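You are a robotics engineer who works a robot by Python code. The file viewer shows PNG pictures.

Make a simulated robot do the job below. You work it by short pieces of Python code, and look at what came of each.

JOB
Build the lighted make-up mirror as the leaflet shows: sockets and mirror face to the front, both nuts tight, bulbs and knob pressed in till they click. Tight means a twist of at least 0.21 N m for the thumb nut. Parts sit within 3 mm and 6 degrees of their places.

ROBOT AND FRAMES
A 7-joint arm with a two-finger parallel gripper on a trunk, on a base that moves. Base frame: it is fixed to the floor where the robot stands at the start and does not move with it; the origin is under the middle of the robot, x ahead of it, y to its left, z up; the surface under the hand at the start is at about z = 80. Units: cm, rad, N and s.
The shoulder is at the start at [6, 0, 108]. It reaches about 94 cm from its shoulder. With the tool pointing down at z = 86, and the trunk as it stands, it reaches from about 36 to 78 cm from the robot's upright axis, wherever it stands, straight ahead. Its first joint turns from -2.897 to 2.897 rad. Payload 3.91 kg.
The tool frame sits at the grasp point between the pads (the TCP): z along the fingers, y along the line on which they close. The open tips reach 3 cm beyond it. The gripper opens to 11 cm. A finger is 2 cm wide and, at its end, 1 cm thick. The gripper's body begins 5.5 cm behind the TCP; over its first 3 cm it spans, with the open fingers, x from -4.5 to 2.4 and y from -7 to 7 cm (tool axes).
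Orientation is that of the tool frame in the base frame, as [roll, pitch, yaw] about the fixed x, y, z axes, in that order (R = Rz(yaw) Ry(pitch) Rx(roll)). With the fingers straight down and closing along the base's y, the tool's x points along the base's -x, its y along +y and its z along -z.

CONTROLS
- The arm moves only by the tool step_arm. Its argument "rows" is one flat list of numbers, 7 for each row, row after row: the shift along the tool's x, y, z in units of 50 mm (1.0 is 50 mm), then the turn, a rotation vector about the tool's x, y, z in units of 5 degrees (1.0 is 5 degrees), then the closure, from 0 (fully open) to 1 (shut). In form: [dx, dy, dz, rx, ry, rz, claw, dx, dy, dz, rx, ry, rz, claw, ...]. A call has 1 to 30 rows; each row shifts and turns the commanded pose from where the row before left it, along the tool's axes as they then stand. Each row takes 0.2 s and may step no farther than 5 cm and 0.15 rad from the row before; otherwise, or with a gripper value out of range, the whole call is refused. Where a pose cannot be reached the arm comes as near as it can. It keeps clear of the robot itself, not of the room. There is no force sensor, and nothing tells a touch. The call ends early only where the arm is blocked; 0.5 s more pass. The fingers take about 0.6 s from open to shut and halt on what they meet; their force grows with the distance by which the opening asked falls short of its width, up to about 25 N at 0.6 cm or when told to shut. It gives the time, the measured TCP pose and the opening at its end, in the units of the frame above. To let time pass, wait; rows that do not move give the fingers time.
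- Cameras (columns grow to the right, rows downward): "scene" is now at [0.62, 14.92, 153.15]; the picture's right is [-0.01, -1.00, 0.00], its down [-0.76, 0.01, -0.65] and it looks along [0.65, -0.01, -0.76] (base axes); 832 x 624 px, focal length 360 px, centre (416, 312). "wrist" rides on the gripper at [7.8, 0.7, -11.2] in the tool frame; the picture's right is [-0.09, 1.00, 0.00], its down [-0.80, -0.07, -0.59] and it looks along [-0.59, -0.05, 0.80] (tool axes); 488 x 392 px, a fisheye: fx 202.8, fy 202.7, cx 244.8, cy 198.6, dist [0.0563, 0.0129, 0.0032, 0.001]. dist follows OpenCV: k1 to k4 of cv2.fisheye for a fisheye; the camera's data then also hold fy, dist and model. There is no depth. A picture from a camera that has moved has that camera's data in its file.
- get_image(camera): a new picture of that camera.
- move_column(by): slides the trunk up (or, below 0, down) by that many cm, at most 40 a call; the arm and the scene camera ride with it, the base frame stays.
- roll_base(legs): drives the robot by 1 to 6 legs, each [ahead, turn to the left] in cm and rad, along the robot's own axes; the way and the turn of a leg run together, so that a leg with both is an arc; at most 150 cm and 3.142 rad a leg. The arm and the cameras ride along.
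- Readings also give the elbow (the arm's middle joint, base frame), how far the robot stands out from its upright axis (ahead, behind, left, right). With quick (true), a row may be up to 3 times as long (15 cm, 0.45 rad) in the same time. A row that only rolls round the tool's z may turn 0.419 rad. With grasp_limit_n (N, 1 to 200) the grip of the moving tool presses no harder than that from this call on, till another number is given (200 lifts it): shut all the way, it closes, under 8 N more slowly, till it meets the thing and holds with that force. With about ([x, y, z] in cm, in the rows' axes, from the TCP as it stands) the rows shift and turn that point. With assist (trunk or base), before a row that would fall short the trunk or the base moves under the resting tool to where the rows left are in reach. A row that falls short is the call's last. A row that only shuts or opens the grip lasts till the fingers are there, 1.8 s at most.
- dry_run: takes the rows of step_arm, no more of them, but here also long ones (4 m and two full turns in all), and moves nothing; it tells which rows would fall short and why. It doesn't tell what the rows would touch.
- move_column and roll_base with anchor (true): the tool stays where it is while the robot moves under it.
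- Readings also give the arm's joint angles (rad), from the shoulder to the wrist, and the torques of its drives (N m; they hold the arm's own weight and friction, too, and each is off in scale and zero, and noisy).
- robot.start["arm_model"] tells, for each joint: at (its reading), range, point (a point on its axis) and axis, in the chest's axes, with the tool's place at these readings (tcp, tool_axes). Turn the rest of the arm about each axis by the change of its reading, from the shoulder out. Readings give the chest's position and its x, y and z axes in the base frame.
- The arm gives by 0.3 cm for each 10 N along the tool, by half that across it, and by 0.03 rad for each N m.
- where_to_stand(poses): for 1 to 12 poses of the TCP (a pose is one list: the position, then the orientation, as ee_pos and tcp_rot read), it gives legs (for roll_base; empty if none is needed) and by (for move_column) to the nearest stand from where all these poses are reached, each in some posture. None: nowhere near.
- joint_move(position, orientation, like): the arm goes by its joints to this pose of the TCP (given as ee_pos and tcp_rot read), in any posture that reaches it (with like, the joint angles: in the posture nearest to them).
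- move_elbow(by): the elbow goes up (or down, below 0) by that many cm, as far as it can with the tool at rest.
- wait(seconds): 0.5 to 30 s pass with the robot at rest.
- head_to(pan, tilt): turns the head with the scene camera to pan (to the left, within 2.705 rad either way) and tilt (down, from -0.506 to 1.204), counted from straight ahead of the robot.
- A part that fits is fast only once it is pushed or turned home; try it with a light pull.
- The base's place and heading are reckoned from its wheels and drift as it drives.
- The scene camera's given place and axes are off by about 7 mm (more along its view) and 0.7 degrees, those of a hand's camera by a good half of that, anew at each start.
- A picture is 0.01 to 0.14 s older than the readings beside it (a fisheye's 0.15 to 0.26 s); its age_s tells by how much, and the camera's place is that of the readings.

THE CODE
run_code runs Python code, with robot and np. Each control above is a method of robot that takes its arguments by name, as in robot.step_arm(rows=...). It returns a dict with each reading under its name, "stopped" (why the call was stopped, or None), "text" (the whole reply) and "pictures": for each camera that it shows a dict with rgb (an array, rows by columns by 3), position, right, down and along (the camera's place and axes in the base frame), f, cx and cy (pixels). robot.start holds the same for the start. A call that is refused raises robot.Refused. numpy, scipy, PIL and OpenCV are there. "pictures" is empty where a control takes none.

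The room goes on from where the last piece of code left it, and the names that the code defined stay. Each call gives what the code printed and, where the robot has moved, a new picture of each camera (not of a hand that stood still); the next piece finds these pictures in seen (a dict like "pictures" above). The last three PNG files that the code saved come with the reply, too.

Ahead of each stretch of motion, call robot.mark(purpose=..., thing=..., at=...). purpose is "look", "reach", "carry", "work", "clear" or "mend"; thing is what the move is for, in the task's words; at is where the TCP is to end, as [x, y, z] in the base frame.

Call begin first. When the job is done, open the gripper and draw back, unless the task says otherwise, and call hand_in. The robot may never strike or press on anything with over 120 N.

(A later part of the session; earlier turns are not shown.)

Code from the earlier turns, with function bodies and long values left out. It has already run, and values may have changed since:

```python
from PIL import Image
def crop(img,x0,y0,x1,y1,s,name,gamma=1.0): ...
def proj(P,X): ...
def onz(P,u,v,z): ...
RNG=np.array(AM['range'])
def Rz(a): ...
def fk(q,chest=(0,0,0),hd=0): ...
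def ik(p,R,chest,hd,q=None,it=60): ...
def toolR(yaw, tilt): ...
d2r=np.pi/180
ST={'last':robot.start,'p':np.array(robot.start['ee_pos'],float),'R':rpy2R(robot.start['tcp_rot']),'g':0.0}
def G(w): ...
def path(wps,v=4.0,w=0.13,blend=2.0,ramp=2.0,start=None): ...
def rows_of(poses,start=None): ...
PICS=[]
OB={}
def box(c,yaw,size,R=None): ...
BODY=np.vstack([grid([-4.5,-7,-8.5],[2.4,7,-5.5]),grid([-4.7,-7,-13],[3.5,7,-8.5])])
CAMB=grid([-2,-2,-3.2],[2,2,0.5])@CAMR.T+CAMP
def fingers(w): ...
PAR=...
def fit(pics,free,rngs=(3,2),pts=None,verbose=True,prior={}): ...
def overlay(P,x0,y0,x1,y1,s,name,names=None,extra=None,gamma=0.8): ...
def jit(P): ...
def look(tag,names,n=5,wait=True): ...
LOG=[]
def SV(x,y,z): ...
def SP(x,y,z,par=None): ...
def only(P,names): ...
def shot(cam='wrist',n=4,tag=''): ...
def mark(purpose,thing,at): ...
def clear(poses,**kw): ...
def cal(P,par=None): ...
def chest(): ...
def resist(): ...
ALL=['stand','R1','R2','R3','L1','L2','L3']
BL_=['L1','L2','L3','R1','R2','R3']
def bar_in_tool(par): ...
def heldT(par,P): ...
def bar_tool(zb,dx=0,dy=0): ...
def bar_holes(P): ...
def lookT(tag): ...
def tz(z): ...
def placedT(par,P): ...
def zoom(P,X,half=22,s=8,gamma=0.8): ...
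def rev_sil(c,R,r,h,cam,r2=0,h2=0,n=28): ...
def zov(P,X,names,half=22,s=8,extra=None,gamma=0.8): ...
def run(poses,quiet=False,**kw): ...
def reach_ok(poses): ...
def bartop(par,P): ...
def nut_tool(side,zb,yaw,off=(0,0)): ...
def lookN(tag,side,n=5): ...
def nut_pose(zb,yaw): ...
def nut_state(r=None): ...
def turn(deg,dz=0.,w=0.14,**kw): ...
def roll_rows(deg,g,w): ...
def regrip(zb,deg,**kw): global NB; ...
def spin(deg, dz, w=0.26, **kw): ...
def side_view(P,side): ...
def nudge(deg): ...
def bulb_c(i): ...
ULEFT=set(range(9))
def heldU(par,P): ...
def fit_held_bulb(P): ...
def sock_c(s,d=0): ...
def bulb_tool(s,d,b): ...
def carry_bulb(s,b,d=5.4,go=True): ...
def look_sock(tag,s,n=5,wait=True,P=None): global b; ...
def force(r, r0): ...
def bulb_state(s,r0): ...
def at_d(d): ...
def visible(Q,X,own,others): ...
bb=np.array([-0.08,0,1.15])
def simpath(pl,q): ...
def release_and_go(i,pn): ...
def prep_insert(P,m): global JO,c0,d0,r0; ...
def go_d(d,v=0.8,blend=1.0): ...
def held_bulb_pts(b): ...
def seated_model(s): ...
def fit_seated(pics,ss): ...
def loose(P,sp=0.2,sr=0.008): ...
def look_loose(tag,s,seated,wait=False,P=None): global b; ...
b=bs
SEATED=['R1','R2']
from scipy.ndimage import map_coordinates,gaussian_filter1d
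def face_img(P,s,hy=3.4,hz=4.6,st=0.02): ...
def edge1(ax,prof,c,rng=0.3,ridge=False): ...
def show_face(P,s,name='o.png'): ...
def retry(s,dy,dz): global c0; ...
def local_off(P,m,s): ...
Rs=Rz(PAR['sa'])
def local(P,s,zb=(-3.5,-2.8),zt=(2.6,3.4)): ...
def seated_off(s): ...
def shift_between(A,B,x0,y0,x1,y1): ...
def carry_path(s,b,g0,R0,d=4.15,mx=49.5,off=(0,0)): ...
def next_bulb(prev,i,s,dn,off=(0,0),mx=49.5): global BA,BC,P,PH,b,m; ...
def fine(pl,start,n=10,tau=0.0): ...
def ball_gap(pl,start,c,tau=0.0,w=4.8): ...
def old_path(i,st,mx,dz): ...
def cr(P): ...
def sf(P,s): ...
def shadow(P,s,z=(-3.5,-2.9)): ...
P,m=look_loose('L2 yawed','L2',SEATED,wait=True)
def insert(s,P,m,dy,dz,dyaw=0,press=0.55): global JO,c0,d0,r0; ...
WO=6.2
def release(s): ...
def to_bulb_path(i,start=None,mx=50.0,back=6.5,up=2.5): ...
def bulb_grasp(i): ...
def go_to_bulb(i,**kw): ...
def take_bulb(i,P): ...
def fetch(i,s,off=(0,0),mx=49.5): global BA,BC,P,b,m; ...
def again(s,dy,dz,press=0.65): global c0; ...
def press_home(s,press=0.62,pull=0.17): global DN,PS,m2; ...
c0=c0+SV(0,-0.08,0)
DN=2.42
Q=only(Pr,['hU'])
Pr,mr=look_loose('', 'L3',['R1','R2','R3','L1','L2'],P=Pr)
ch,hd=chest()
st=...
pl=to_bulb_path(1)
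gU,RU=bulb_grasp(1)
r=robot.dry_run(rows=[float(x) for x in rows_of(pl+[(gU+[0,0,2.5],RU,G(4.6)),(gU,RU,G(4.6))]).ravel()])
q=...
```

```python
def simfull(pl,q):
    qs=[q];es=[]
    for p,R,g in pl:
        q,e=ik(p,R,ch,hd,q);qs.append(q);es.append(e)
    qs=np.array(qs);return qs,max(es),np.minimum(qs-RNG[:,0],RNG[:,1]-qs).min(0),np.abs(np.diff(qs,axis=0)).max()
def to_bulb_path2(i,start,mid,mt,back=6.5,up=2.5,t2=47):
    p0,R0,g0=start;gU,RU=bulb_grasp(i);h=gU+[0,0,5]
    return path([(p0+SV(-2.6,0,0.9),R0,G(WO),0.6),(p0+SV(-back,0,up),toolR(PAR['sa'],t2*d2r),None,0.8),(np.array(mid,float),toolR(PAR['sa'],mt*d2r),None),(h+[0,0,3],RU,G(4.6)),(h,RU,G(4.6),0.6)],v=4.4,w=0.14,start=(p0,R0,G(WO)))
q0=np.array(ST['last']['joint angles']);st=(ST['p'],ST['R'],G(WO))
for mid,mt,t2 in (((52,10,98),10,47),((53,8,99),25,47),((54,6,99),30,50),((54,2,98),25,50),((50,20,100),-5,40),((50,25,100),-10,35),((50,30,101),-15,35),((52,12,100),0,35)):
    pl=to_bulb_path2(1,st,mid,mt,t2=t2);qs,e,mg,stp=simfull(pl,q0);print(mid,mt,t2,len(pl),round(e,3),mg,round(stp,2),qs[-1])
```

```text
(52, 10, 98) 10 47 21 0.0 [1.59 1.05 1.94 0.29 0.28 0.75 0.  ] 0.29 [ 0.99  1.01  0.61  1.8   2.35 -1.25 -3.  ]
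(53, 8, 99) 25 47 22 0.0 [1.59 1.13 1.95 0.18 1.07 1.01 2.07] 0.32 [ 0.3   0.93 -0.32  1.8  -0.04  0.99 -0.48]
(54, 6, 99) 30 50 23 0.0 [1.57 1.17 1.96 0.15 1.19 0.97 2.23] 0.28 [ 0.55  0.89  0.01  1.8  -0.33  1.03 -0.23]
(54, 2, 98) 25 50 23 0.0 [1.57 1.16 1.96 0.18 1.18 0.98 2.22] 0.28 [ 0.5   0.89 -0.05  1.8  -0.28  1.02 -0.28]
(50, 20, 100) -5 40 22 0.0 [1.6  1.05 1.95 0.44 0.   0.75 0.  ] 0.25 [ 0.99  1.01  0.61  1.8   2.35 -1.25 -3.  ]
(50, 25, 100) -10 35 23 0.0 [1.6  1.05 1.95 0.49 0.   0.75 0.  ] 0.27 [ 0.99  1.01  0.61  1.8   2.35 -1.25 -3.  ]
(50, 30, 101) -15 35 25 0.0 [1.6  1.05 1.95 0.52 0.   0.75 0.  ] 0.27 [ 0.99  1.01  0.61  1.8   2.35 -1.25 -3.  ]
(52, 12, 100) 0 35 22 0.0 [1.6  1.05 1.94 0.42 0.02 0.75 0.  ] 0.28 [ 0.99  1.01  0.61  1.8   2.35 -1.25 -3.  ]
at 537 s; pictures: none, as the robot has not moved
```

```python
for mid,mt,t2,back in (((54,6,99),30,50,6.5),((53,6,100),28,49,7.5),((52.5,4,100),26,48,7.5),((52,4,101),25,48,7.5)):
    pl=to_bulb_path2(1,st,mid,mt,t2=t2,back=back);qs,e,mg,stp=simfull(pl,q0);print(mid,mt,t2,len(pl),round(e,3),mg,round(stp,2),qs[-1]);clear(fine(pl,st,3)[8:-6],top=4)
```

```text
(54, 6, 99) 30 50 23 0.0 [1.57 1.17 1.96 0.15 1.19 0.97 2.23] 0.28 [ 0.55  0.89  0.01  1.8  -0.33  1.03 -0.23]
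55 rows; nearest: 1.0 fing-b_L3@0 | 2.0 fing-b_R3@17 | 2.9 fing-b_R2@23 | 3.2 fing-u1@54 ; arm (12.7, 'wrist', 'b_R3', 23)
   ik end [ 0.5   0.83 -0.04  1.83 -0.27  1.02 -0.28  0.  ] worst err 0.0 margin [1.57 1.22 1.96 0.15 1.18 0.98 2.23] elbow [ 37.05  -5.98 138.85]
(53, 6, 100) 28 49 23 0.0 [1.57 1.16 1.95 0.14 1.14 0.98 2.18] 0.27 [ 0.48  0.9  -0.08  1.8  -0.26  1.01 -0.3 ]
55 rows; nearest: 1.5 fing-b_L3@0 | 3.0 fing-b_R3@21 | 3.2 fing-u1@54 | 3.6 fing-u2@54 ; arm (13.7, 'wrist', 'b_R3', 23)
   ik end [ 0.43  0.84 -0.13  1.83 -0.2   1.01 -0.34  0.  ] worst err 0.0 margin [1.56 1.22 1.95 0.14 1.14 1.   2.18] elbow [ 37.87  -4.52 138.77]
(52.5, 4, 100) 26 48 23 0.0 [1.57 1.16 1.94 0.14 1.11 0.99 2.14] 0.29 [ 0.46  0.9  -0.11  1.8  -0.23  1.01 -0.32]
55 rows; nearest: 1.5 fing-b_L3@0 | 3.3 fing-b_R3@18 | 3.3 fing-u1@54 | 3.6 fing-u2@54 ; arm (14.0, 'wrist', 'b_R3', 22)
   ik end [ 0.41  0.84 -0.15  1.83 -0.18  1.01 -0.36  0.  ] worst err 0.0 margin [1.57 1.22 1.95 0.14 1.11 1.   2.14] elbow [ 38.07  -4.13 138.76]
(52, 4, 101) 25 48 23 0.0 [1.57 1.15 1.95 0.14 1.11 1.   2.13] 0.27 [ 0.39  0.9  -0.19  1.8  -0.16  1.   -0.38]
55 rows; nearest: 1.5 fing-b_L3@0 | 3.3 fing-u1@54 | 3.6 fing-b_R3@15 | 3.6 fing-u2@54 ; arm (14.7, 'wrist', 'b_R3', 22)
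   ik end [ 0.35  0.85 -0.23  1.83 -0.12  1.   -0.41  0.  ] worst err 0.0 margin [1.57 1.21 1.95 0.14 1.1  1.01 2.13] elbow [ 38.83  -2.79 138.54]
at 537 s; pictures: none, as the robot has not moved
```

```python
def go_hover(i,pl):
    mark('reach','bulb',bulb_grasp(i)[0]);r=run(pl,quiet=True);print(r['joint angles'],r['opening'])
    P=look('hover u%d'%i,['u%d'%k for k in sorted(ULEFT)]);fit([P],jit(P),verbose=2);print('err',P['p']-ST['p'],'cal',cal(P)['p']-P['p']);return P
PH=go_hover(1,to_bulb_path2(1,st,(52.5,4,100),26,t2=48,back=7.5))
S5_=shot('scene',8,'6 bulbs');crop(S5_['rgb'],270,220,470,400,5,'s.png')
gU,RU=bulb_grasp(1);q=np.array(ST['last']['joint angles'])
for mx in (52.5,54):
    pl=carry_path('TR',bb,gU,RU,mx=mx);qs,e,mg,stp=simfull([(gU,RU,0)]+pl,q);print(mx,len(pl),round(e,3),mg,round(stp,2),qs[-1]);clear(fine(pl,(gU,RU,1),2)[6:],held=held_bulb_pts(bb),wmin=3.7,top=6,skip=['u1'])
```

```text
[0.443, 0.897, -0.126, 1.796, -0.215, 1.009, -0.332] 4.7
j133x=-0.04(0.02) j133y=-0.00(0.02) j133z=0.01(0.03) j133rx=-0.01(0.06) j133ry=0.07(0.06) j133rz=-0.02(0.07)
res [(133, 27, 0.14)]
err [ 0.11 -0.01 -0.02] cal [-0.06 -0.01  0.01]
52.5 19 0.0 [2.   1.05 2.01 0.08 2.39 1.   2.67] 0.31 [-0.84  0.38 -0.54  2.39  0.46 -0.5  -0.  ]
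32 rows; nearest: 0.5 held-topbar@31 | 1.9 fing-u2@0 | 2.1 fing-topbar@31 | 2.1 held-R3@31 | 2.4 fing-b_R3@29 | 2.5 held-b_R3@29 ; arm (15.1, 'wrist', 'u2', 0)
   ik end [-0.8   0.37 -0.49  2.39  0.48 -0.51 -0.04  0.  ] worst err 0.0 margin [2.04 1.16 2.06 0.09 2.36 1.01 2.67] elbow [ 23.28  19.76 150.31]
54 19 0.0 [1.98 1.05 1.99 0.09 2.4  1.   2.67] 0.31 [-0.86  0.39 -0.56  2.39  0.44 -0.5   0.01]
32 rows; nearest: 0.5 held-topbar@31 | 2.0 fing-u2@0 | 2.1 fing-topbar@31 | 2.1 held-R3@31 | 2.4 fing-b_R3@22 | 2.5 held-b_R3@29 ; arm (15.2, 'wrist', 'u2', 0)
   ik end [-0.82  0.38 -0.52  2.39  0.47 -0.51 -0.02  0.  ] worst err 0.0 margin [2.02 1.16 2.04 0.09 2.37 1.01 2.67] elbow [ 23.19  20.03 150.25]
at 543 s; pictures: scene, wrist, s.png
```

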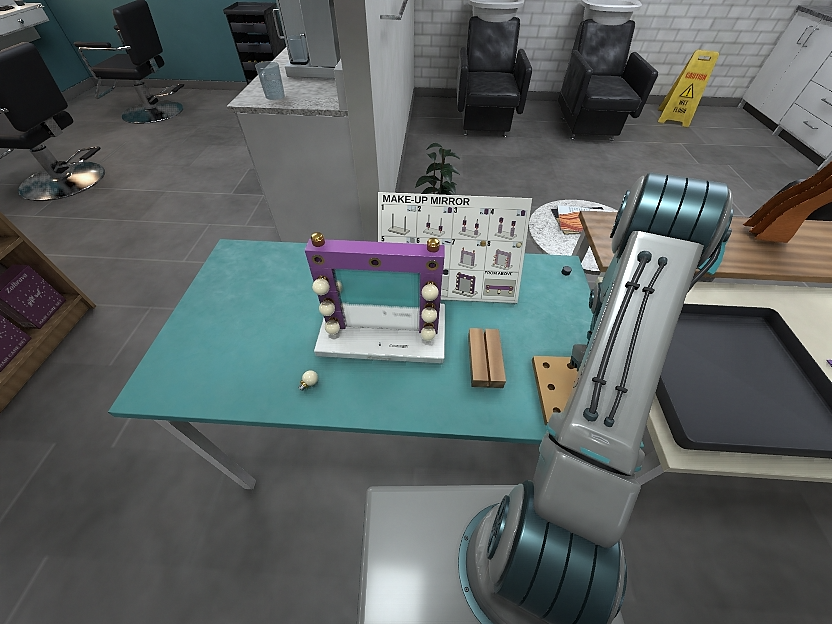

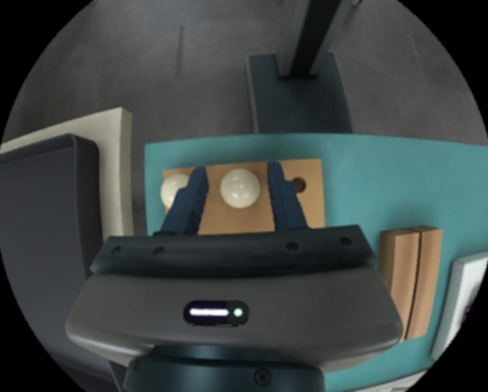

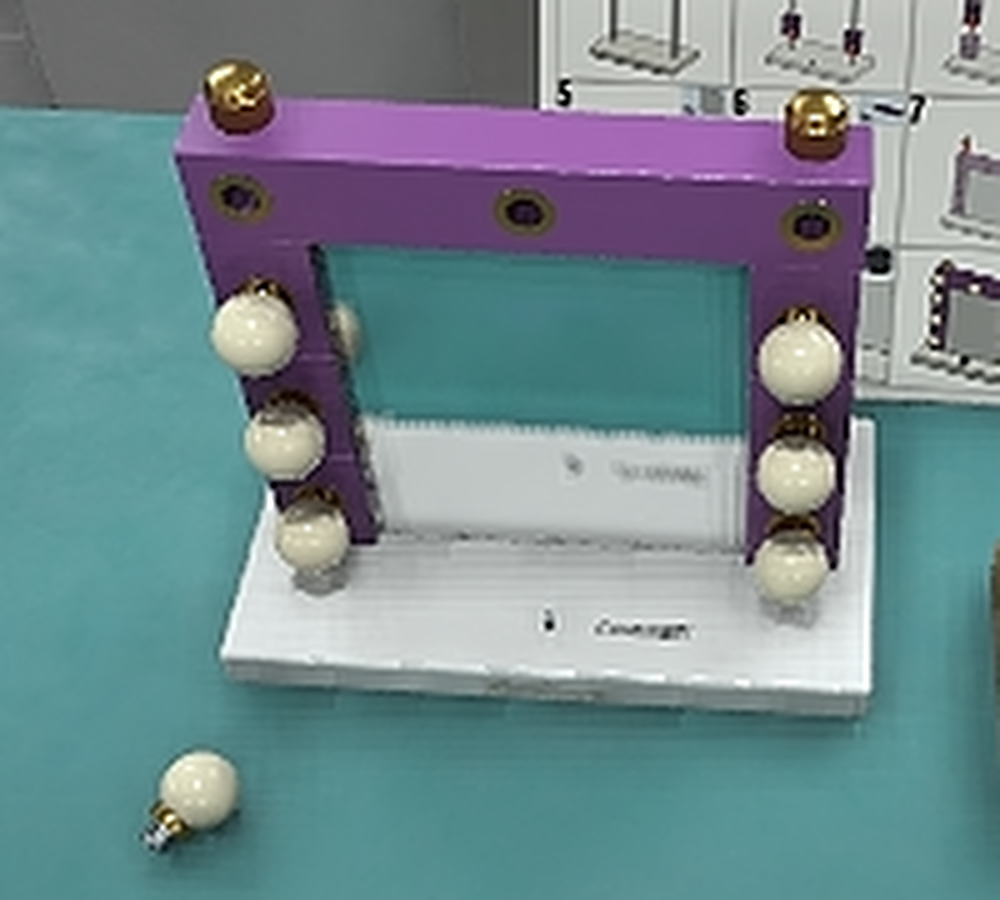

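```python
fetch(1,'TR',off=(0.03,0.08),mx=52.5)
def face_img(P,s,hy=3.4,hz=4.6,st=0.02):
    ys=np.arange(-hy,hy+1e-6,st);zs=np.arange(-hz,hz+1e-6,st);Y,Z=np.meshgrid(ys,zs)
    X=sock_c(s)+np.stack([0*Y.ravel()+0.03,Y.ravel(),Z.ravel()],1)@Rz(PAR['sa']).T;uv=proj(cal(P),X)
    im=np.stack([map_coordinates(P['rgb'][...,c].astype(float),[uv[:,1],uv[:,0]],order=3) for c in range(3)],-1).reshape(*Y.shape,3);return ys,zs,im
def show_bar(P,s,hy=7):
    ys,zs,im=face_img(P,s,hy=hy,hz=4.6,st=0.0125);a=(255*(np.clip(im,0,255)/255)**0.7).astype(np.uint8)[::-1,::-1].copy()
    for y in(-2.5,0,2.5): a[::8,int((ys[-1]-y)/0.0125)]=(255,255,0)
    for z in(-2.5,0,2.5): a[int((zs[-1]-z)/0.0125),::8]=(255,255,0)
    return a
Image.fromarray(show_bar(P,'TR')).save('o.png');overlay(P,130,20,480,260,3.2,'r.png')
```

```text
vx=-0.19(0.03) vy=-0.06(0.01) vz=1.39(0.05)
res [(135, 46, 0.18)]
bulb 1 in tool before/after closing [ 0.03 -0.01  1.14] [ 0.04 -0.    1.16] open 3.6 tilt err [-0.21  0.08  0.21]
16 rows; nearest: 0.4 held-topbar@15 | 2.0 fing-topbar@15 | 2.1 held-R3@15 | 2.4 held-postR@15 | 2.6 fing-b_R3@15 ; arm (15.2, 'wrist', 'topbar', 15)
   ik end [-0.86  0.38 -0.56  2.39  0.45 -0.49  0.    0.  ] worst err 0.0 margin [1.98 1.2  1.99 0.09 2.39 1.01 2.67] elbow [ 22.97  20.51 150.18]
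t 549.0 stopped None pos [ 58.44  19.18 108.68] err [-0.1  -0.08  0.01] rot err deg [ 0.02 -0.01  0.49] open 3.6 
   q [-0.695, 0.347, -0.374, 2.391, 0.529, -0.525, -0.122] tau [0.26, -12.91, -1.92, -5.55, -0.06, -0.9, -0.01] chest [4.01, 9.19, 116.08] elbow [23.62, 18.22, 150.63]
vx=0.08(0.03) vy=0.03(0.02) vz=1.09(0.04)
res [(136, 30, 0.17)]
j136x=-0.02(0.05) j136y=0.02(0.04) j136z=0.03(0.05) j136rx=-0.02(0.06) j136ry=0.27(0.12) j136rz=-0.08(0.11)
res [(136, 172, 0.41)]
ball rel socket [-4.19  0.08  0.08] err [-0.03  0.03  0.05]
at 550 s; pictures: scene, wrist, o.png, r.png
```

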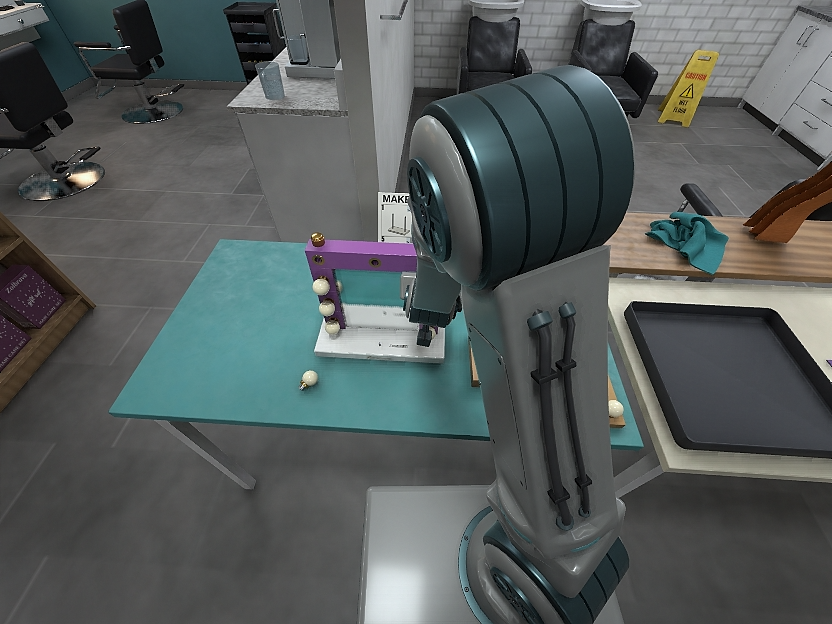

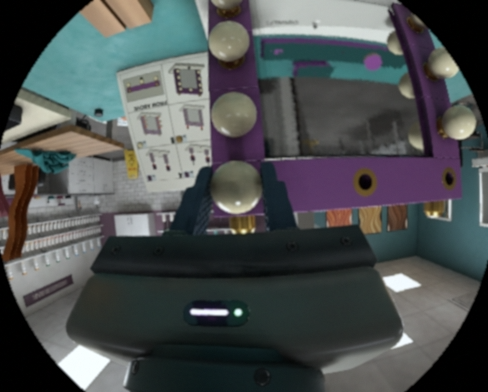

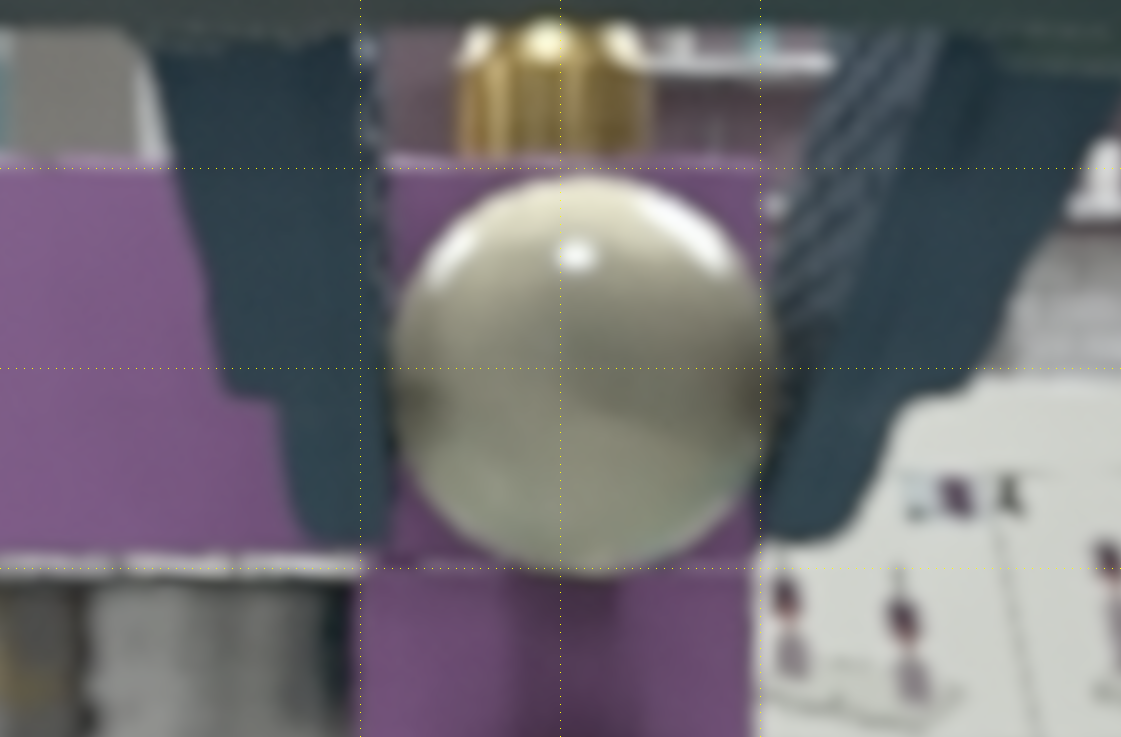

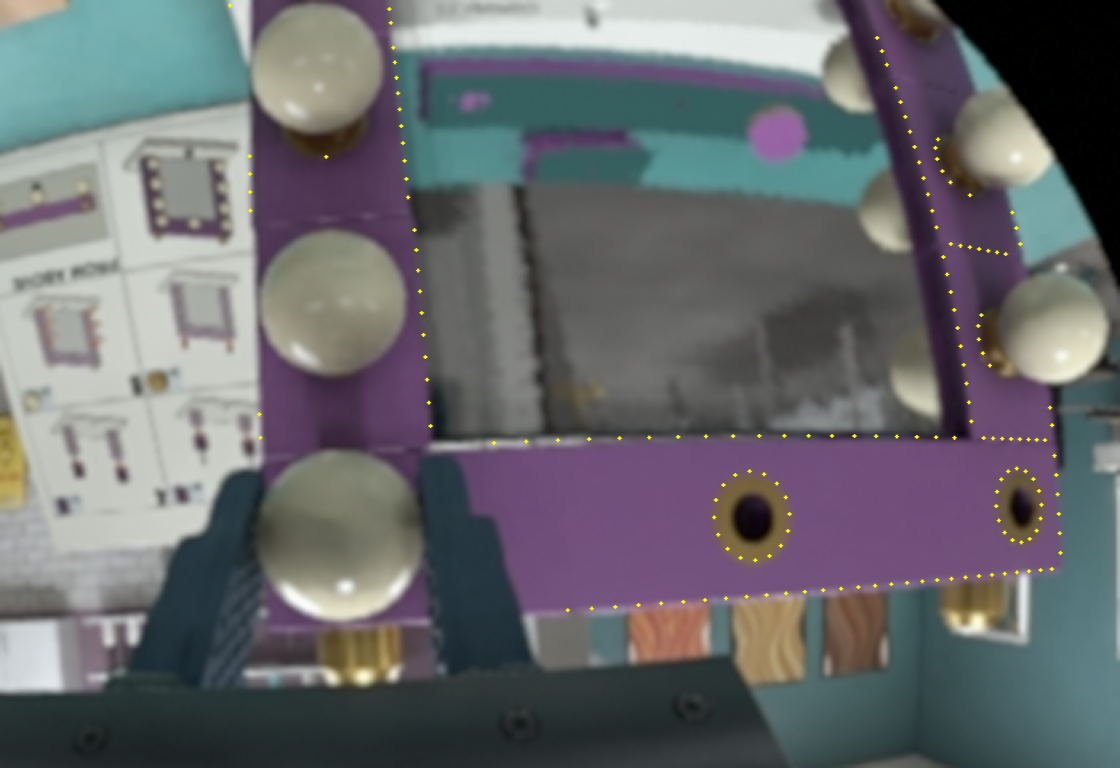

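```python
ok=insert('TR',P,m,-0.1,0.08,-1.0,press=0.58);print(ok)
if ok: DN-=0.03;Pr=release('TR')
```

```text
t 550.8 ball [-3.22  0.03  0.07] err [ 0.02  0.08 -0.04] F [-1.62 -0.42  1.25] open 3.60
t 551.8 ball [-2.6  -0.16  0.07] err [-0.68 -0.11 -0.03] F [-8.26  0.1  -2.28] open 3.60
t 552.7 ball [-2.6  -0.16  0.07] err [ 0.16 -0.11 -0.04] F [ 7.35  0.52 -3.85] open 3.60
True
open 6.22
vx=0.33(0.03) vy=0.04(0.01) vz=1.12(0.05)
res [(137, 48, 0.15)]
was [0.08 0.03 1.09]
at 554 s; pictures: scene, wrist
```

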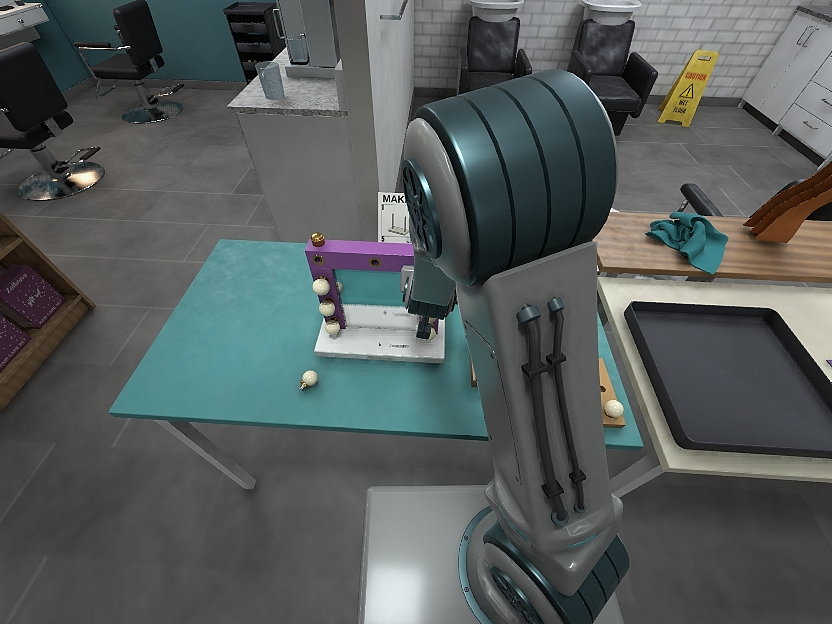

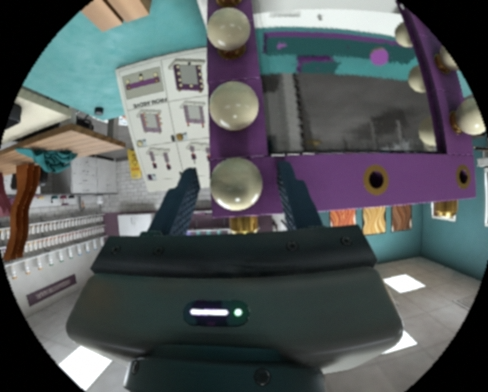

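```python
def free_ball(tag,s,wait=True):
    Pr=look(tag,ALL,n=5,wait=wait);Q=only(Pr,['hU']);Q['occ']=[];fit([Q],['vx','vy','vz'],prior={'vx':(b[0],0.5),'vy':(b[1],0.5),'vz':(b[2],0.5)});bk=np.array([PAR['vx'],PAR['vy'],PAR['vz']])
    Pr['tops']=BL_;Pr['occ']=[box(SP(-1.3,0,11.1),PAR['sa'],[0.2,19,21])]+[box(sock_c(k,2.5),PAR['sa'],[1.5,3.4,3.4]) for k in SEATED]
    fit([Pr],jit(Pr),rngs=(3,2,1.5),verbose=2,prior=loose(Pr,0.1,0.004));Q=cal(Pr);print('ball',Rs.T@(Q['p']+Q['R']@bk-sock_c(s)),'err',Pr['p']-ST['p']);return Pr
Pr=free_ball('TR released','TR');Image.fromarray(show_bar(Pr,'TR')).save('o.png')
```

```text
vx=0.32(0.03) vy=0.02(0.01) vz=1.11(0.05)
res [(138, 48, 0.12)]
j138x=-0.06(0.04) j138y=0.00(0.04) j138z=0.09(0.05) j138rx=0.03(0.07) j138ry=0.31(0.14) j138rz=-0.03(0.11)
res [(138, 144, 0.43)]
ball [-2.81 -0.04 -0.08] err [-0.08  0.04 -0.02]
at 554 s; pictures: scene, wrist, o.png
```

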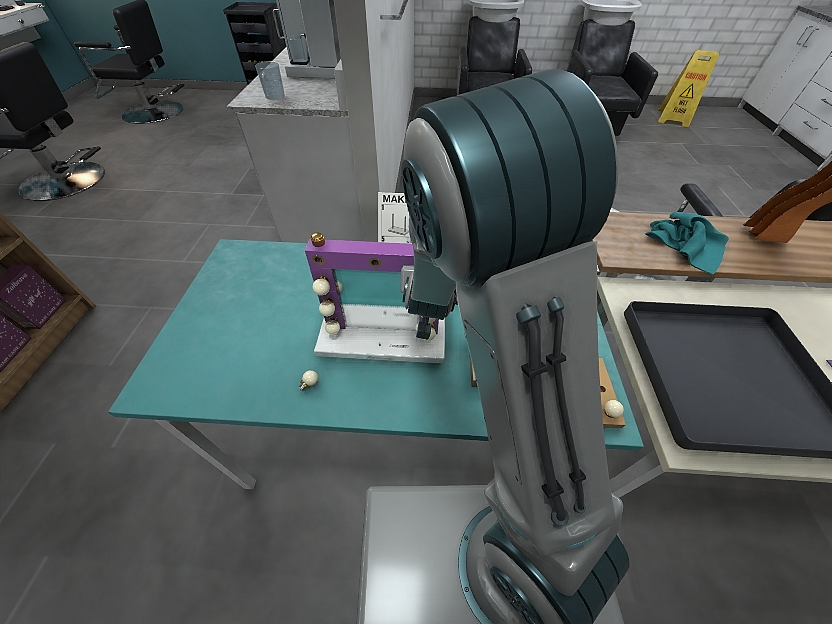

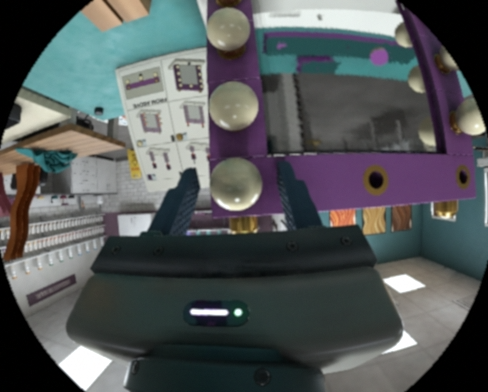

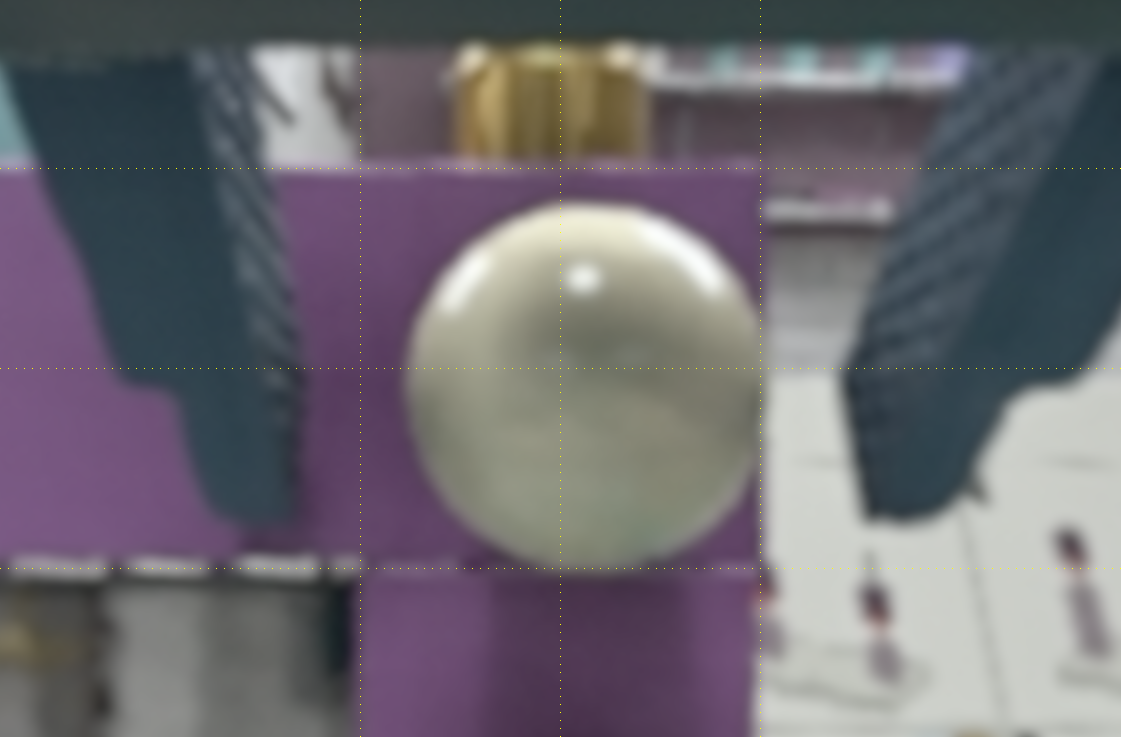

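```python
def seat_fit(i,s):
    Q=only(PICS[i],['w'+s]);Q['occ']=[];PAR.update({'w%sd'%s:2.6,'w%sy'%s:0.05,'w%sz'%s:0});fit([Q],['w%s%s'%(s,k) for k in 'dyz'],rngs=(3,2,1.5),verbose=False)
    v=np.array([PAR['w%s%s'%(s,k)] for k in 'dyz']);cam=Rs.T@(np.array(cal(PICS[i])['position'])-sock_c(s));c=np.array([-v[0],v[1],v[2]]);return v,cam
for s,ids in (('R1',(95,96,98,99,100)),('R2',(98,99,100,136,138)),('R3',(136,138)),('L1',(106,107,112,115,119,121,117,126,130)),('L2',(126,129,130,132))):
    for i in ids:
        v,cam=seat_fit(i,s);print(s,i,v,'cam',np.round(cam,1))
```

```text
R1 95 [ 2.71  0.04 -0.06] cam [-19.6   1.3   8.1]
R1 96 [ 2.8   0.05 -0.03] cam [-17.1   1.4   8.1]
R1 98 [ 2.72  0.06 -0.08] cam [-19.2   1.3  15.5]
R1 99 [ 2.54  0.04 -0.14] cam [-18.    1.2  15.4]
R1 100 [ 2.66  0.07 -0.14] cam [-16.9   1.5  15.6]
R2 98 [ 2.82  0.02 -0.07] cam [-19.2   1.3   8. ]
R2 99 [ 2.75  0.02 -0.06] cam [-18.    1.2   7.9]
R2 100 [ 2.81  0.04 -0.05] cam [-16.9   1.5   8.1]
R2 136 [2.92 0.02 0.21] cam [-18.7   1.3  14.4]
R2 138 [2.89 0.03 0.15] cam [-17.1   1.5  14.5]
R3 136 [2.51 0.12 0.18] cam [-18.7   1.3   6.9]
R3 138 [2.54 0.12 0.17] cam [-17.1   1.5   7. ]
L1 106 [2.65 0.05 0.27] cam [-19.5   1.1   7.9]
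L1 107 [2.71 0.06 0.27] cam [-18.6   1.3   8.1]
L1 112 [2.71 0.05 0.3 ] cam [-18.6   1.2   8.3]
L1 115 [2.66 0.06 0.18] cam [-17.    1.3   8.1]
L1 119 [2.75 0.07 0.17] cam [-18.7   1.3   8.1]
L1 121 [2.53 0.06 0.1 ] cam [-17.    2.8   8.1]
L1 117 [2.61 0.07 0.16] cam [-18.8   1.4  15.4]
L1 126 [2.5  0.09 0.26] cam [-18.8   1.4  15.6]
L1 130 [2.67 0.07 0.4 ] cam [-17.5   1.5  15.7]
L2 126 [2.61 0.05 0.29] cam [-18.8   1.4   8.1]
L2 129 [2.62 0.07 0.29] cam [-16.9   1.3   8.3]
L2 130 [2.63 0.06 0.29] cam [-17.5   1.5   8.2]
L2 132 [2.67 0.07 0.19] cam [-17.    1.3   8.1]
at 554 s; pictures: none, as the robot has not moved
```

```python
SEATED.remove('TR');OB.pop('b_TR')
R=ST['R'];mark('mend','bulb',ST['p']+SV(0.2,0,0.15))
r=run([(ST['p'],R,1.0)],quiet=True,grasp_limit_n=6);print(r['opening'])
b=np.array([0.29,0.03,1.17]);JO=Rs.T@(cal(Pr)['p']-Pr['p']);r0=np.array(r['joint torques']);m1,e1,F1=bulb_state('TR',r0)
c0=ST['p']+SV(0,0.0,0.16);d0=-m1[0]+e1[0];mark('work','bulb',at_d(2.55))
pl=path([(at_d(2.55),R,1.0,0.5),(at_d(1.92),R,1.0)],v=0.35,blend=0.8);run(pl+[pl[-1]],quiet=True);m2,e2,F2=bulb_state('TR',r0)
BC=b.copy();PS,m4=look_loose('TR light press','TR',SEATED,wait=True);Image.fromarray(show_bar(PS,'TR')).save('o.png')
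```

```text
3.66
t 556.3 ball [-2.72 -0.1  -0.09] err [-0.05 -0.04 -0.03] F [0. 0. 0.] open 3.66
t 557.4 ball [-2.37 -0.01  0.12] err [-0.44  0.05  0.02] F [-9.8  -1.26  0.64] open 3.70
vx=0.31(0.03) vy=0.02(0.02) vz=1.07(0.04)
res [(139, 31, 0.24)]
j139x=-0.09(0.04) j139y=-0.05(0.04) j139z=0.09(0.05) j139rx=-0.06(0.07) j139ry=0.36(0.16) j139rz=-0.05(0.12)
res [(139, 149, 0.49)]
ball rel socket [-2.5  -0.02  0.12] err [-0.44  0.15  0.  ]
at 558 s; pictures: scene, wrist, o.png
```

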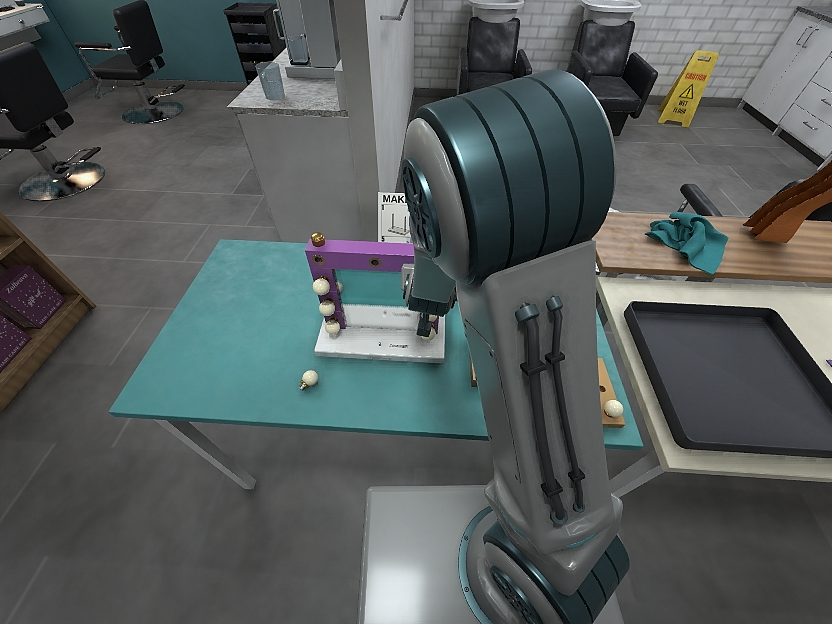

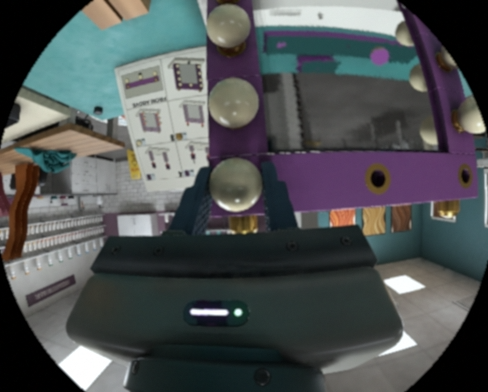

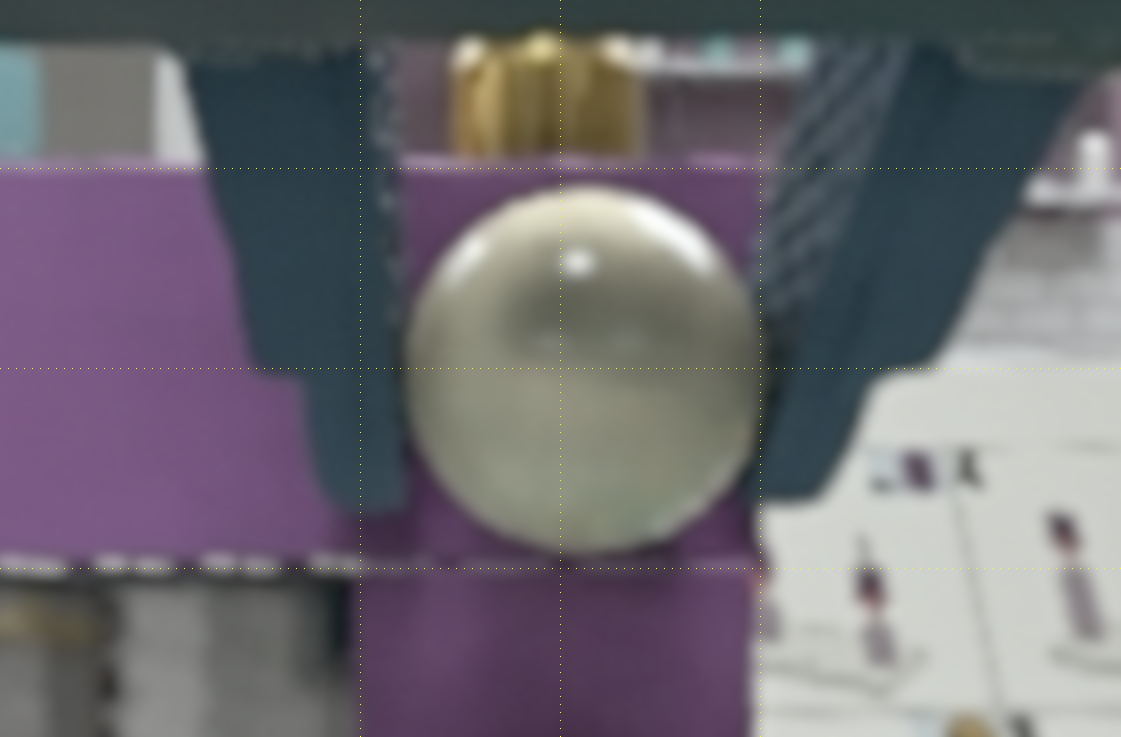

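```python
mark('work','bulb',at_d(2.37))
run([(at_d(1.92),R,1.0),(at_d(1.8),R,1.0),(at_d(1.7),R,1.0),(at_d(1.7),R,1.0)],quiet=True,grasp_limit_n=200);m2,e2,F2=bulb_state('TR',r0)
DN=-m2[0]-0.05;mark('clear','bulb',at_d(DN))
run([(at_d(DN-0.1),R,1.0),(at_d(DN),R,1.0),(at_d(DN),R,G(WO)),(at_d(DN),R,G(WO))],quiet=True)
Pr=free_ball('TR released 2','TR');Image.fromarray(show_bar(Pr,'TR')).save('o.png')
```

```text
t 558.8 ball [-2.43  0.02  0.17] err [-0.63  0.09  0.04] F [-13.44   0.57  -2.54] open 3.60
vx=0.87(0.06) vy=0.30(0.03) vz=0.18(0.10)
res [(140, 19, 0.44)]
j140x=0.03(0.04) j140y=0.01(0.04) j140z=-0.03(0.05) j140rx=-0.07(0.05) j140ry=0.32(0.15) j140rz=0.16(0.11)
res [(140, 173, 0.42)]
ball [-3.6   0.25  0.26] err [-0.18 -0.01  0.18]
at 562 s; pictures: scene, wrist, o.png
```

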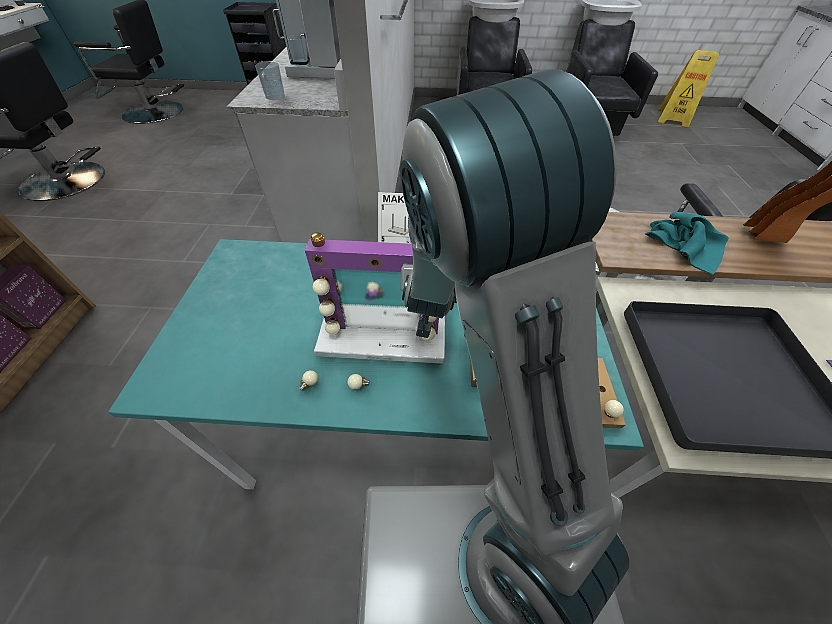

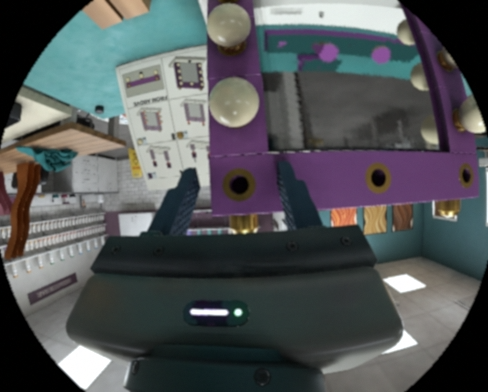

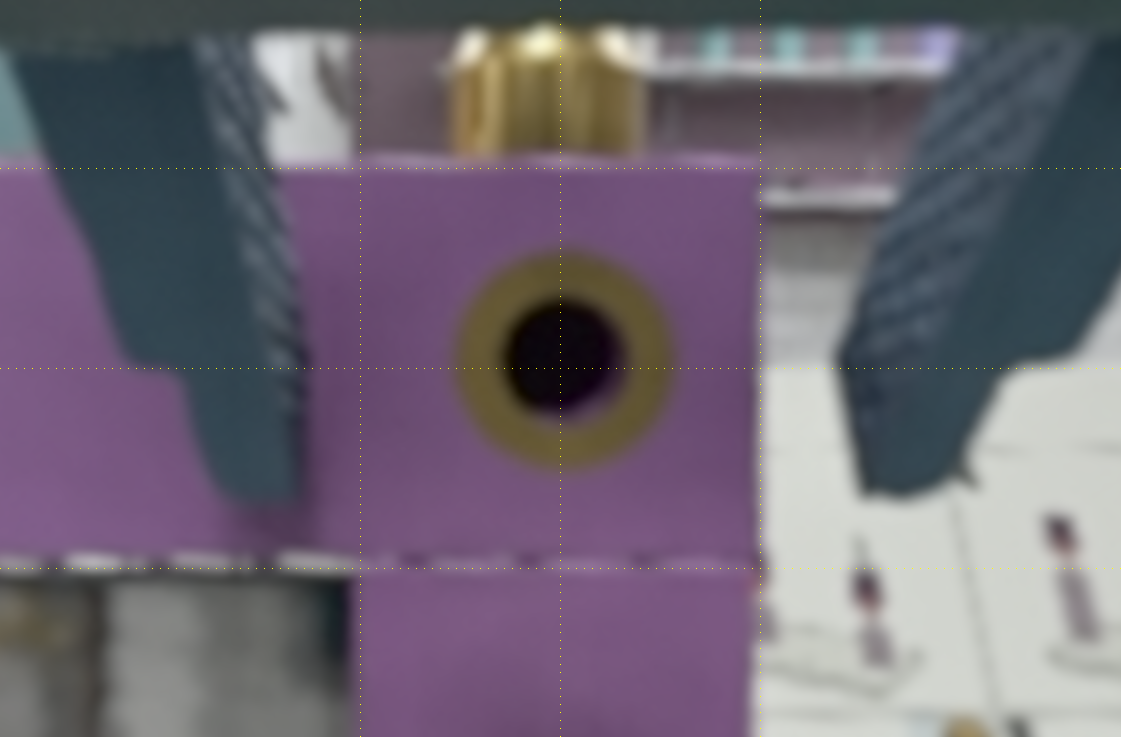

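```python
for s,i in (('R3',139),('R3',140),('R2',139),('R2',140)):
    v,cam=seat_fit(i,s);print(s,i,v,'cam',np.round(cam,1))
for r in LOG[-5:]: print(r['clock'],r['ee_pos'],r['tcp_rot'],r['opening'],r['joint torques'],r['stopped'])
S6_=shot('scene',10,'two fallen');crop(S6_['rgb'],285,360,380,400,12,'s.png',gamma=0.8)
crop(Pr['rgb'],180,0,290,140,6,'o.png',gamma=0.7)
print(onz(cal(S6_),np.array([[310.3,378.5],[355.5,381.5]]),81.82))
```

```text
R3 139 [2.55 0.15 0.22] cam [-16.8   1.5   7.2]
R3 140 [2.56 0.15 0.24] cam [-16.9   1.5   7.2]
R2 139 [2.9  0.02 0.2 ] cam [-16.8   1.5  14.7]
R2 140 [2.89 0.03 0.21] cam [-16.9   1.5  14.7]
553.6 [59.94, 18.65, 108.63] [-3.14, 0.958, 3.04] 6.22 [-0.52, -13.55, -1.99, -5.22, -0.03, -0.96, -0.07] None
556.3 [59.96, 18.65, 108.63] [-3.139, 0.958, 3.042] 3.66 [-0.36, -13.34, -1.56, -5.46, -0.01, -1.03, -0.04] None
557.4 [60.32, 18.71, 108.84] [-3.137, 0.954, 3.042] 3.7 [0.75, -13.88, -2.21, -9.3, -0.2, -2.06, 0.07] None
558.8 [60.36, 18.74, 108.86] [-3.134, 0.949, 3.051] 3.6 [1.33, -15.29, -4.34, -11.45, -0.03, -3.14, 0.15] None
560.3 [60.07, 18.6, 109.01] [-3.133, 0.964, 3.04] 6.2 [0.1, -13.77, -1.87, -4.96, -0.03, -0.98, -0.02] None
Traceback (most recent call last):
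  File "code166", line 6, in <module>
    print(onz(cal(S6_),np.array([[310.3,378.5],[355.5,381.5]]),81.82))
          ~~~^^^^^^^^^^^^^^^^^^^^^^^^^^^^^^^^^^^^^^^^^^^^^^^^^^^^^^^^
TypeError: onz() missing 1 required positional argument: 'z'
at 563 s; pictures: s.png, o.png
```

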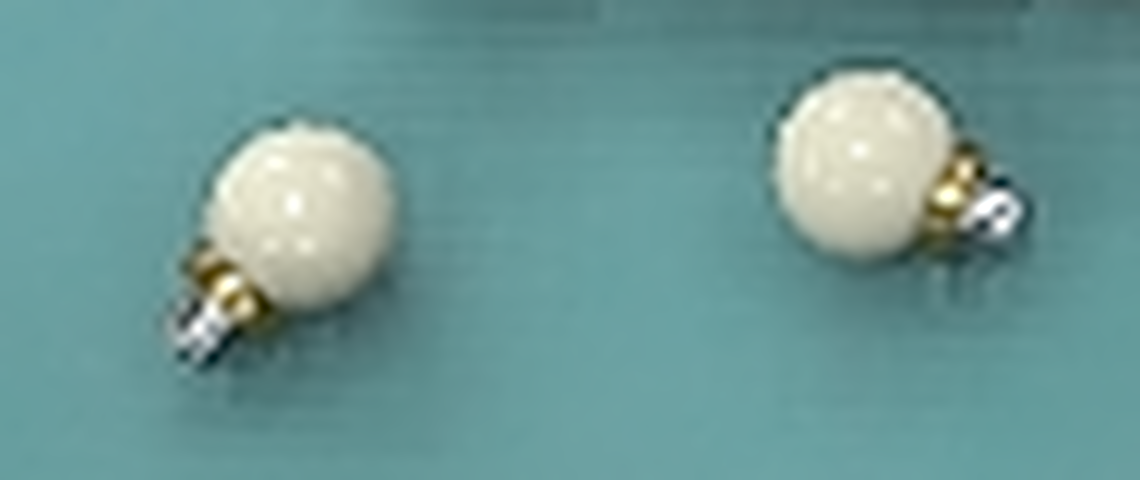

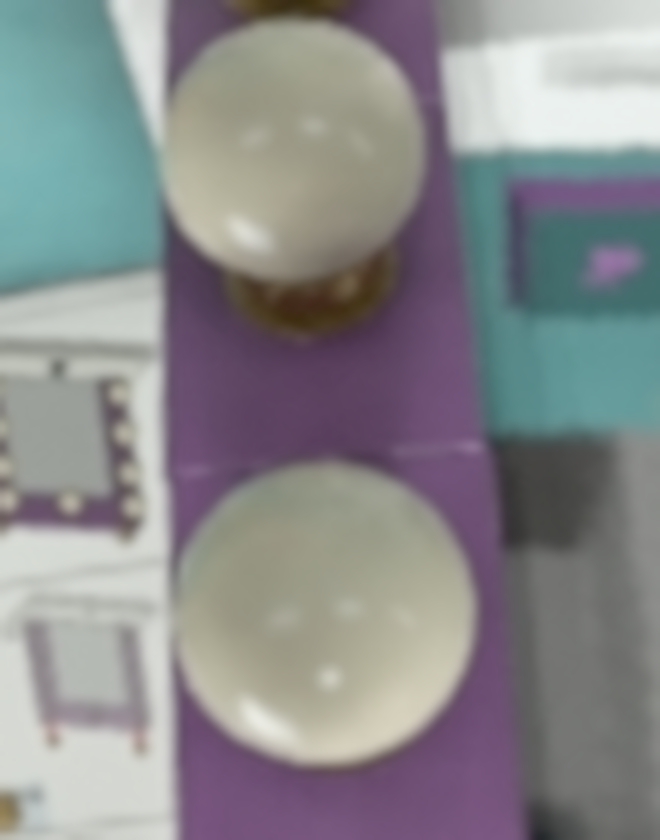

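```python
def tool_e(e,yaw=None): return toolR(PAR['sa'] if yaw is None else yaw,np.pi/2-e*d2r)
def gaps(pl,start,balls,n=3):
    out={}
    for s,c in balls.items():
        gb=gf=9
        for p,R,g in fine(pl,start,n):
            gb=min(gb,np.linalg.norm(np.vstack([BODY,CAMB])@R.T+p-c,axis=1).min()-1.88);gf=min(gf,np.linalg.norm(fingers(11*(1-g))@R.T+p-c,axis=1).min()-1.88)
        out[s]=(round(float(gb),2),round(float(gf),2))
    return out
print(len(BODY),BODY.min(0),BODY.max(0),CAMB.min(0),CAMB.max(0))
bq=np.array([0,0.02,1.3]);q0=np.array(ST['last']['joint angles']);ch,hd=chest();st=(ST['p'],ST['R'],G(WO))
balls={s:sock_c(s,2.6) for s in('R1','R2','R3')}
for e in (27,30,33):
    R=tool_e(e);pg=sock_c('R2',2.74)+SV(0,0.04,-0.12)-R@bq;R2_=tool_e(e+3.5)
    pl=path([(ST['p']+SV(-1.6,0,0),None,G(WO),0.6),(pg+SV(-1.8,0,1.5),R,G(WO)),(pg,R,G(5.0),0.5)],v=3.5,blend=1.5,start=st)
    ex=[(sock_c('R2',5.0)-R2_@bq,R2_,G(3.8)),(sock_c('R2',2.4)-R2_@bq,R2_,G(3.8))]
    qs,er,mg,stp=simfull(pl+ex,q0);print(e,round(er,3),mg,gaps(pl,st,balls),gaps(ex,ex[0],balls))
    pg1=pg-[0,0,7.5];ex=[(pg1,R,G(5)),(sock_c('R1',5.0)-R2_@bq,R2_,G(3.8))];clear(ex,top=4,skip=['b_R1','b_R2','b_R3'])
```

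```text
808 [ -4.7  -7.  -13. ] [ 3.5  7.  -5.5] [  5.72  -1.4  -14.91] [11.46  3.06 -9.56]
27 0.0 [2.17 1.22 2.18 0.14 2.3  0.96 2.8 ] {'R1': (9.0, 4.42), 'R2': (5.0, 0.61), 'R3': (2.31, 1.18)} {'R1': (9.0, 4.2), 'R2': (4.76, 0.0), 'R3': (1.5, 3.8)}
2 rows; nearest: 0.8 fing-R1@0 | 1.5 fing-mirror@0 | 2.0 fing-base@0 | 2.6 cam-table@0 ; arm (9.3, 'wrist', 'table', 0)
   ik end [-0.56  1.03 -0.17  2.31  0.41 -1.13  0.24  0.  ] worst err 0.0 margin [2.31 1.   2.38 0.26 2.45 0.84 2.76] elbow [ 39.9   26.48 132.46]
30 0.0 [2.17 1.25 2.18 0.15 2.3  1.03 2.82] {'R1': (9.0, 4.36), 'R2': (4.99, 0.61), 'R3': (1.91, 1.18)} {'R1': (9.0, 4.15), 'R2': (4.76, 0.0), 'R3': (1.11, 3.6)}
2 rows; nearest: 0.8 fing-R1@0 | 1.5 fing-mirror@0 | 1.9 fing-base@0 | 3.3 fing-postR@0 ; arm (10.1, 'wrist', 'table', 0)
   ik end [-0.55  1.   -0.18  2.31  0.39 -1.06  0.23  0.  ] worst err 0.0 margin [2.31 1.03 2.38 0.26 2.47 0.91 2.77] elbow [ 39.59  26.01 133.49]
33 0.0 [2.17 1.28 2.18 0.16 2.3  1.11 2.83] {'R1': (9.0, 4.3), 'R2': (4.98, 0.61), 'R3': (1.52, 1.18)} {'R1': (9.0, 4.11), 'R2': (4.77, 0.0), 'R3': (0.71, 3.38)}
2 rows; nearest: 0.8 fing-R1@0 | 1.5 fing-mirror@0 | 1.9 fing-base@0 | 3.3 fing-postR@0 ; arm (11.0, 'wrist', 'table', 0)
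   ik end [-0.54  0.97 -0.18  2.3   0.37 -0.98  0.23  0.  ] worst err 0.0 margin [2.32 1.05 2.37 0.26 2.49 0.99 2.77] elbow [ 39.27  25.53 134.45]
at 563 s; pictures: none, as the robot has not moved
```

```python
E0=27;R=tool_e(E0);pg=sock_c('R2',2.74)+SV(0,0.04,-0.05)-R@bq
pl=path([(ST['p']+SV(-1.6,0,0),None,G(WO),0.6),(pg+SV(-1.8,0,1.5),R,G(WO)),(pg,R,G(5.2),0.4)],v=3.2,blend=1.5)
mark('mend','bulb',pg);run(pl);b=bq.copy();PAR.update(vx=0,vy=0,vz=1.3)
Pr=free_ball('at R2','R2');print(local(Pr,'R2'));Image.fromarray(show_face(Pr,'R2')).save('o.png')
```

```text
t 565.5 stopped None pos [59.64 19.2  94.74] err [0.03 0.04 0.03] rot err deg [ 0.02  0.09 -0.09] open 5.2 
   q [-0.593, 0.841, -0.237, 2.346, 0.412, -1.047, 0.195] tau [-0.61, -18.24, -2.37, -2.11, 0.18, -0.88, -0.07] chest [4.05, 9.32, 115.84] elbow [36.29, 24.84, 138.77]
vx=0.01(0.03) vy=-0.16(0.01) vz=1.32(0.05)
res [(142, 48, 0.1)]
j142x=-0.14(0.04) j142y=0.02(0.04) j142z=-0.12(0.03) j142rx=0.05(0.04) j142ry=0.18(0.09) j142rz=0.13(0.10)
res [(142, 154, 0.3)]
ball [-2.85  0.   -0.17] err [0.02 0.11 0.07]
{'low': (np.float64(-2.479999999999999), np.float64(2.4400000000000053)), 'bot': np.float64(-3.86), 'top': np.float64(3.66)}
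at 566 s; pictures: scene, wrist, o.png
```

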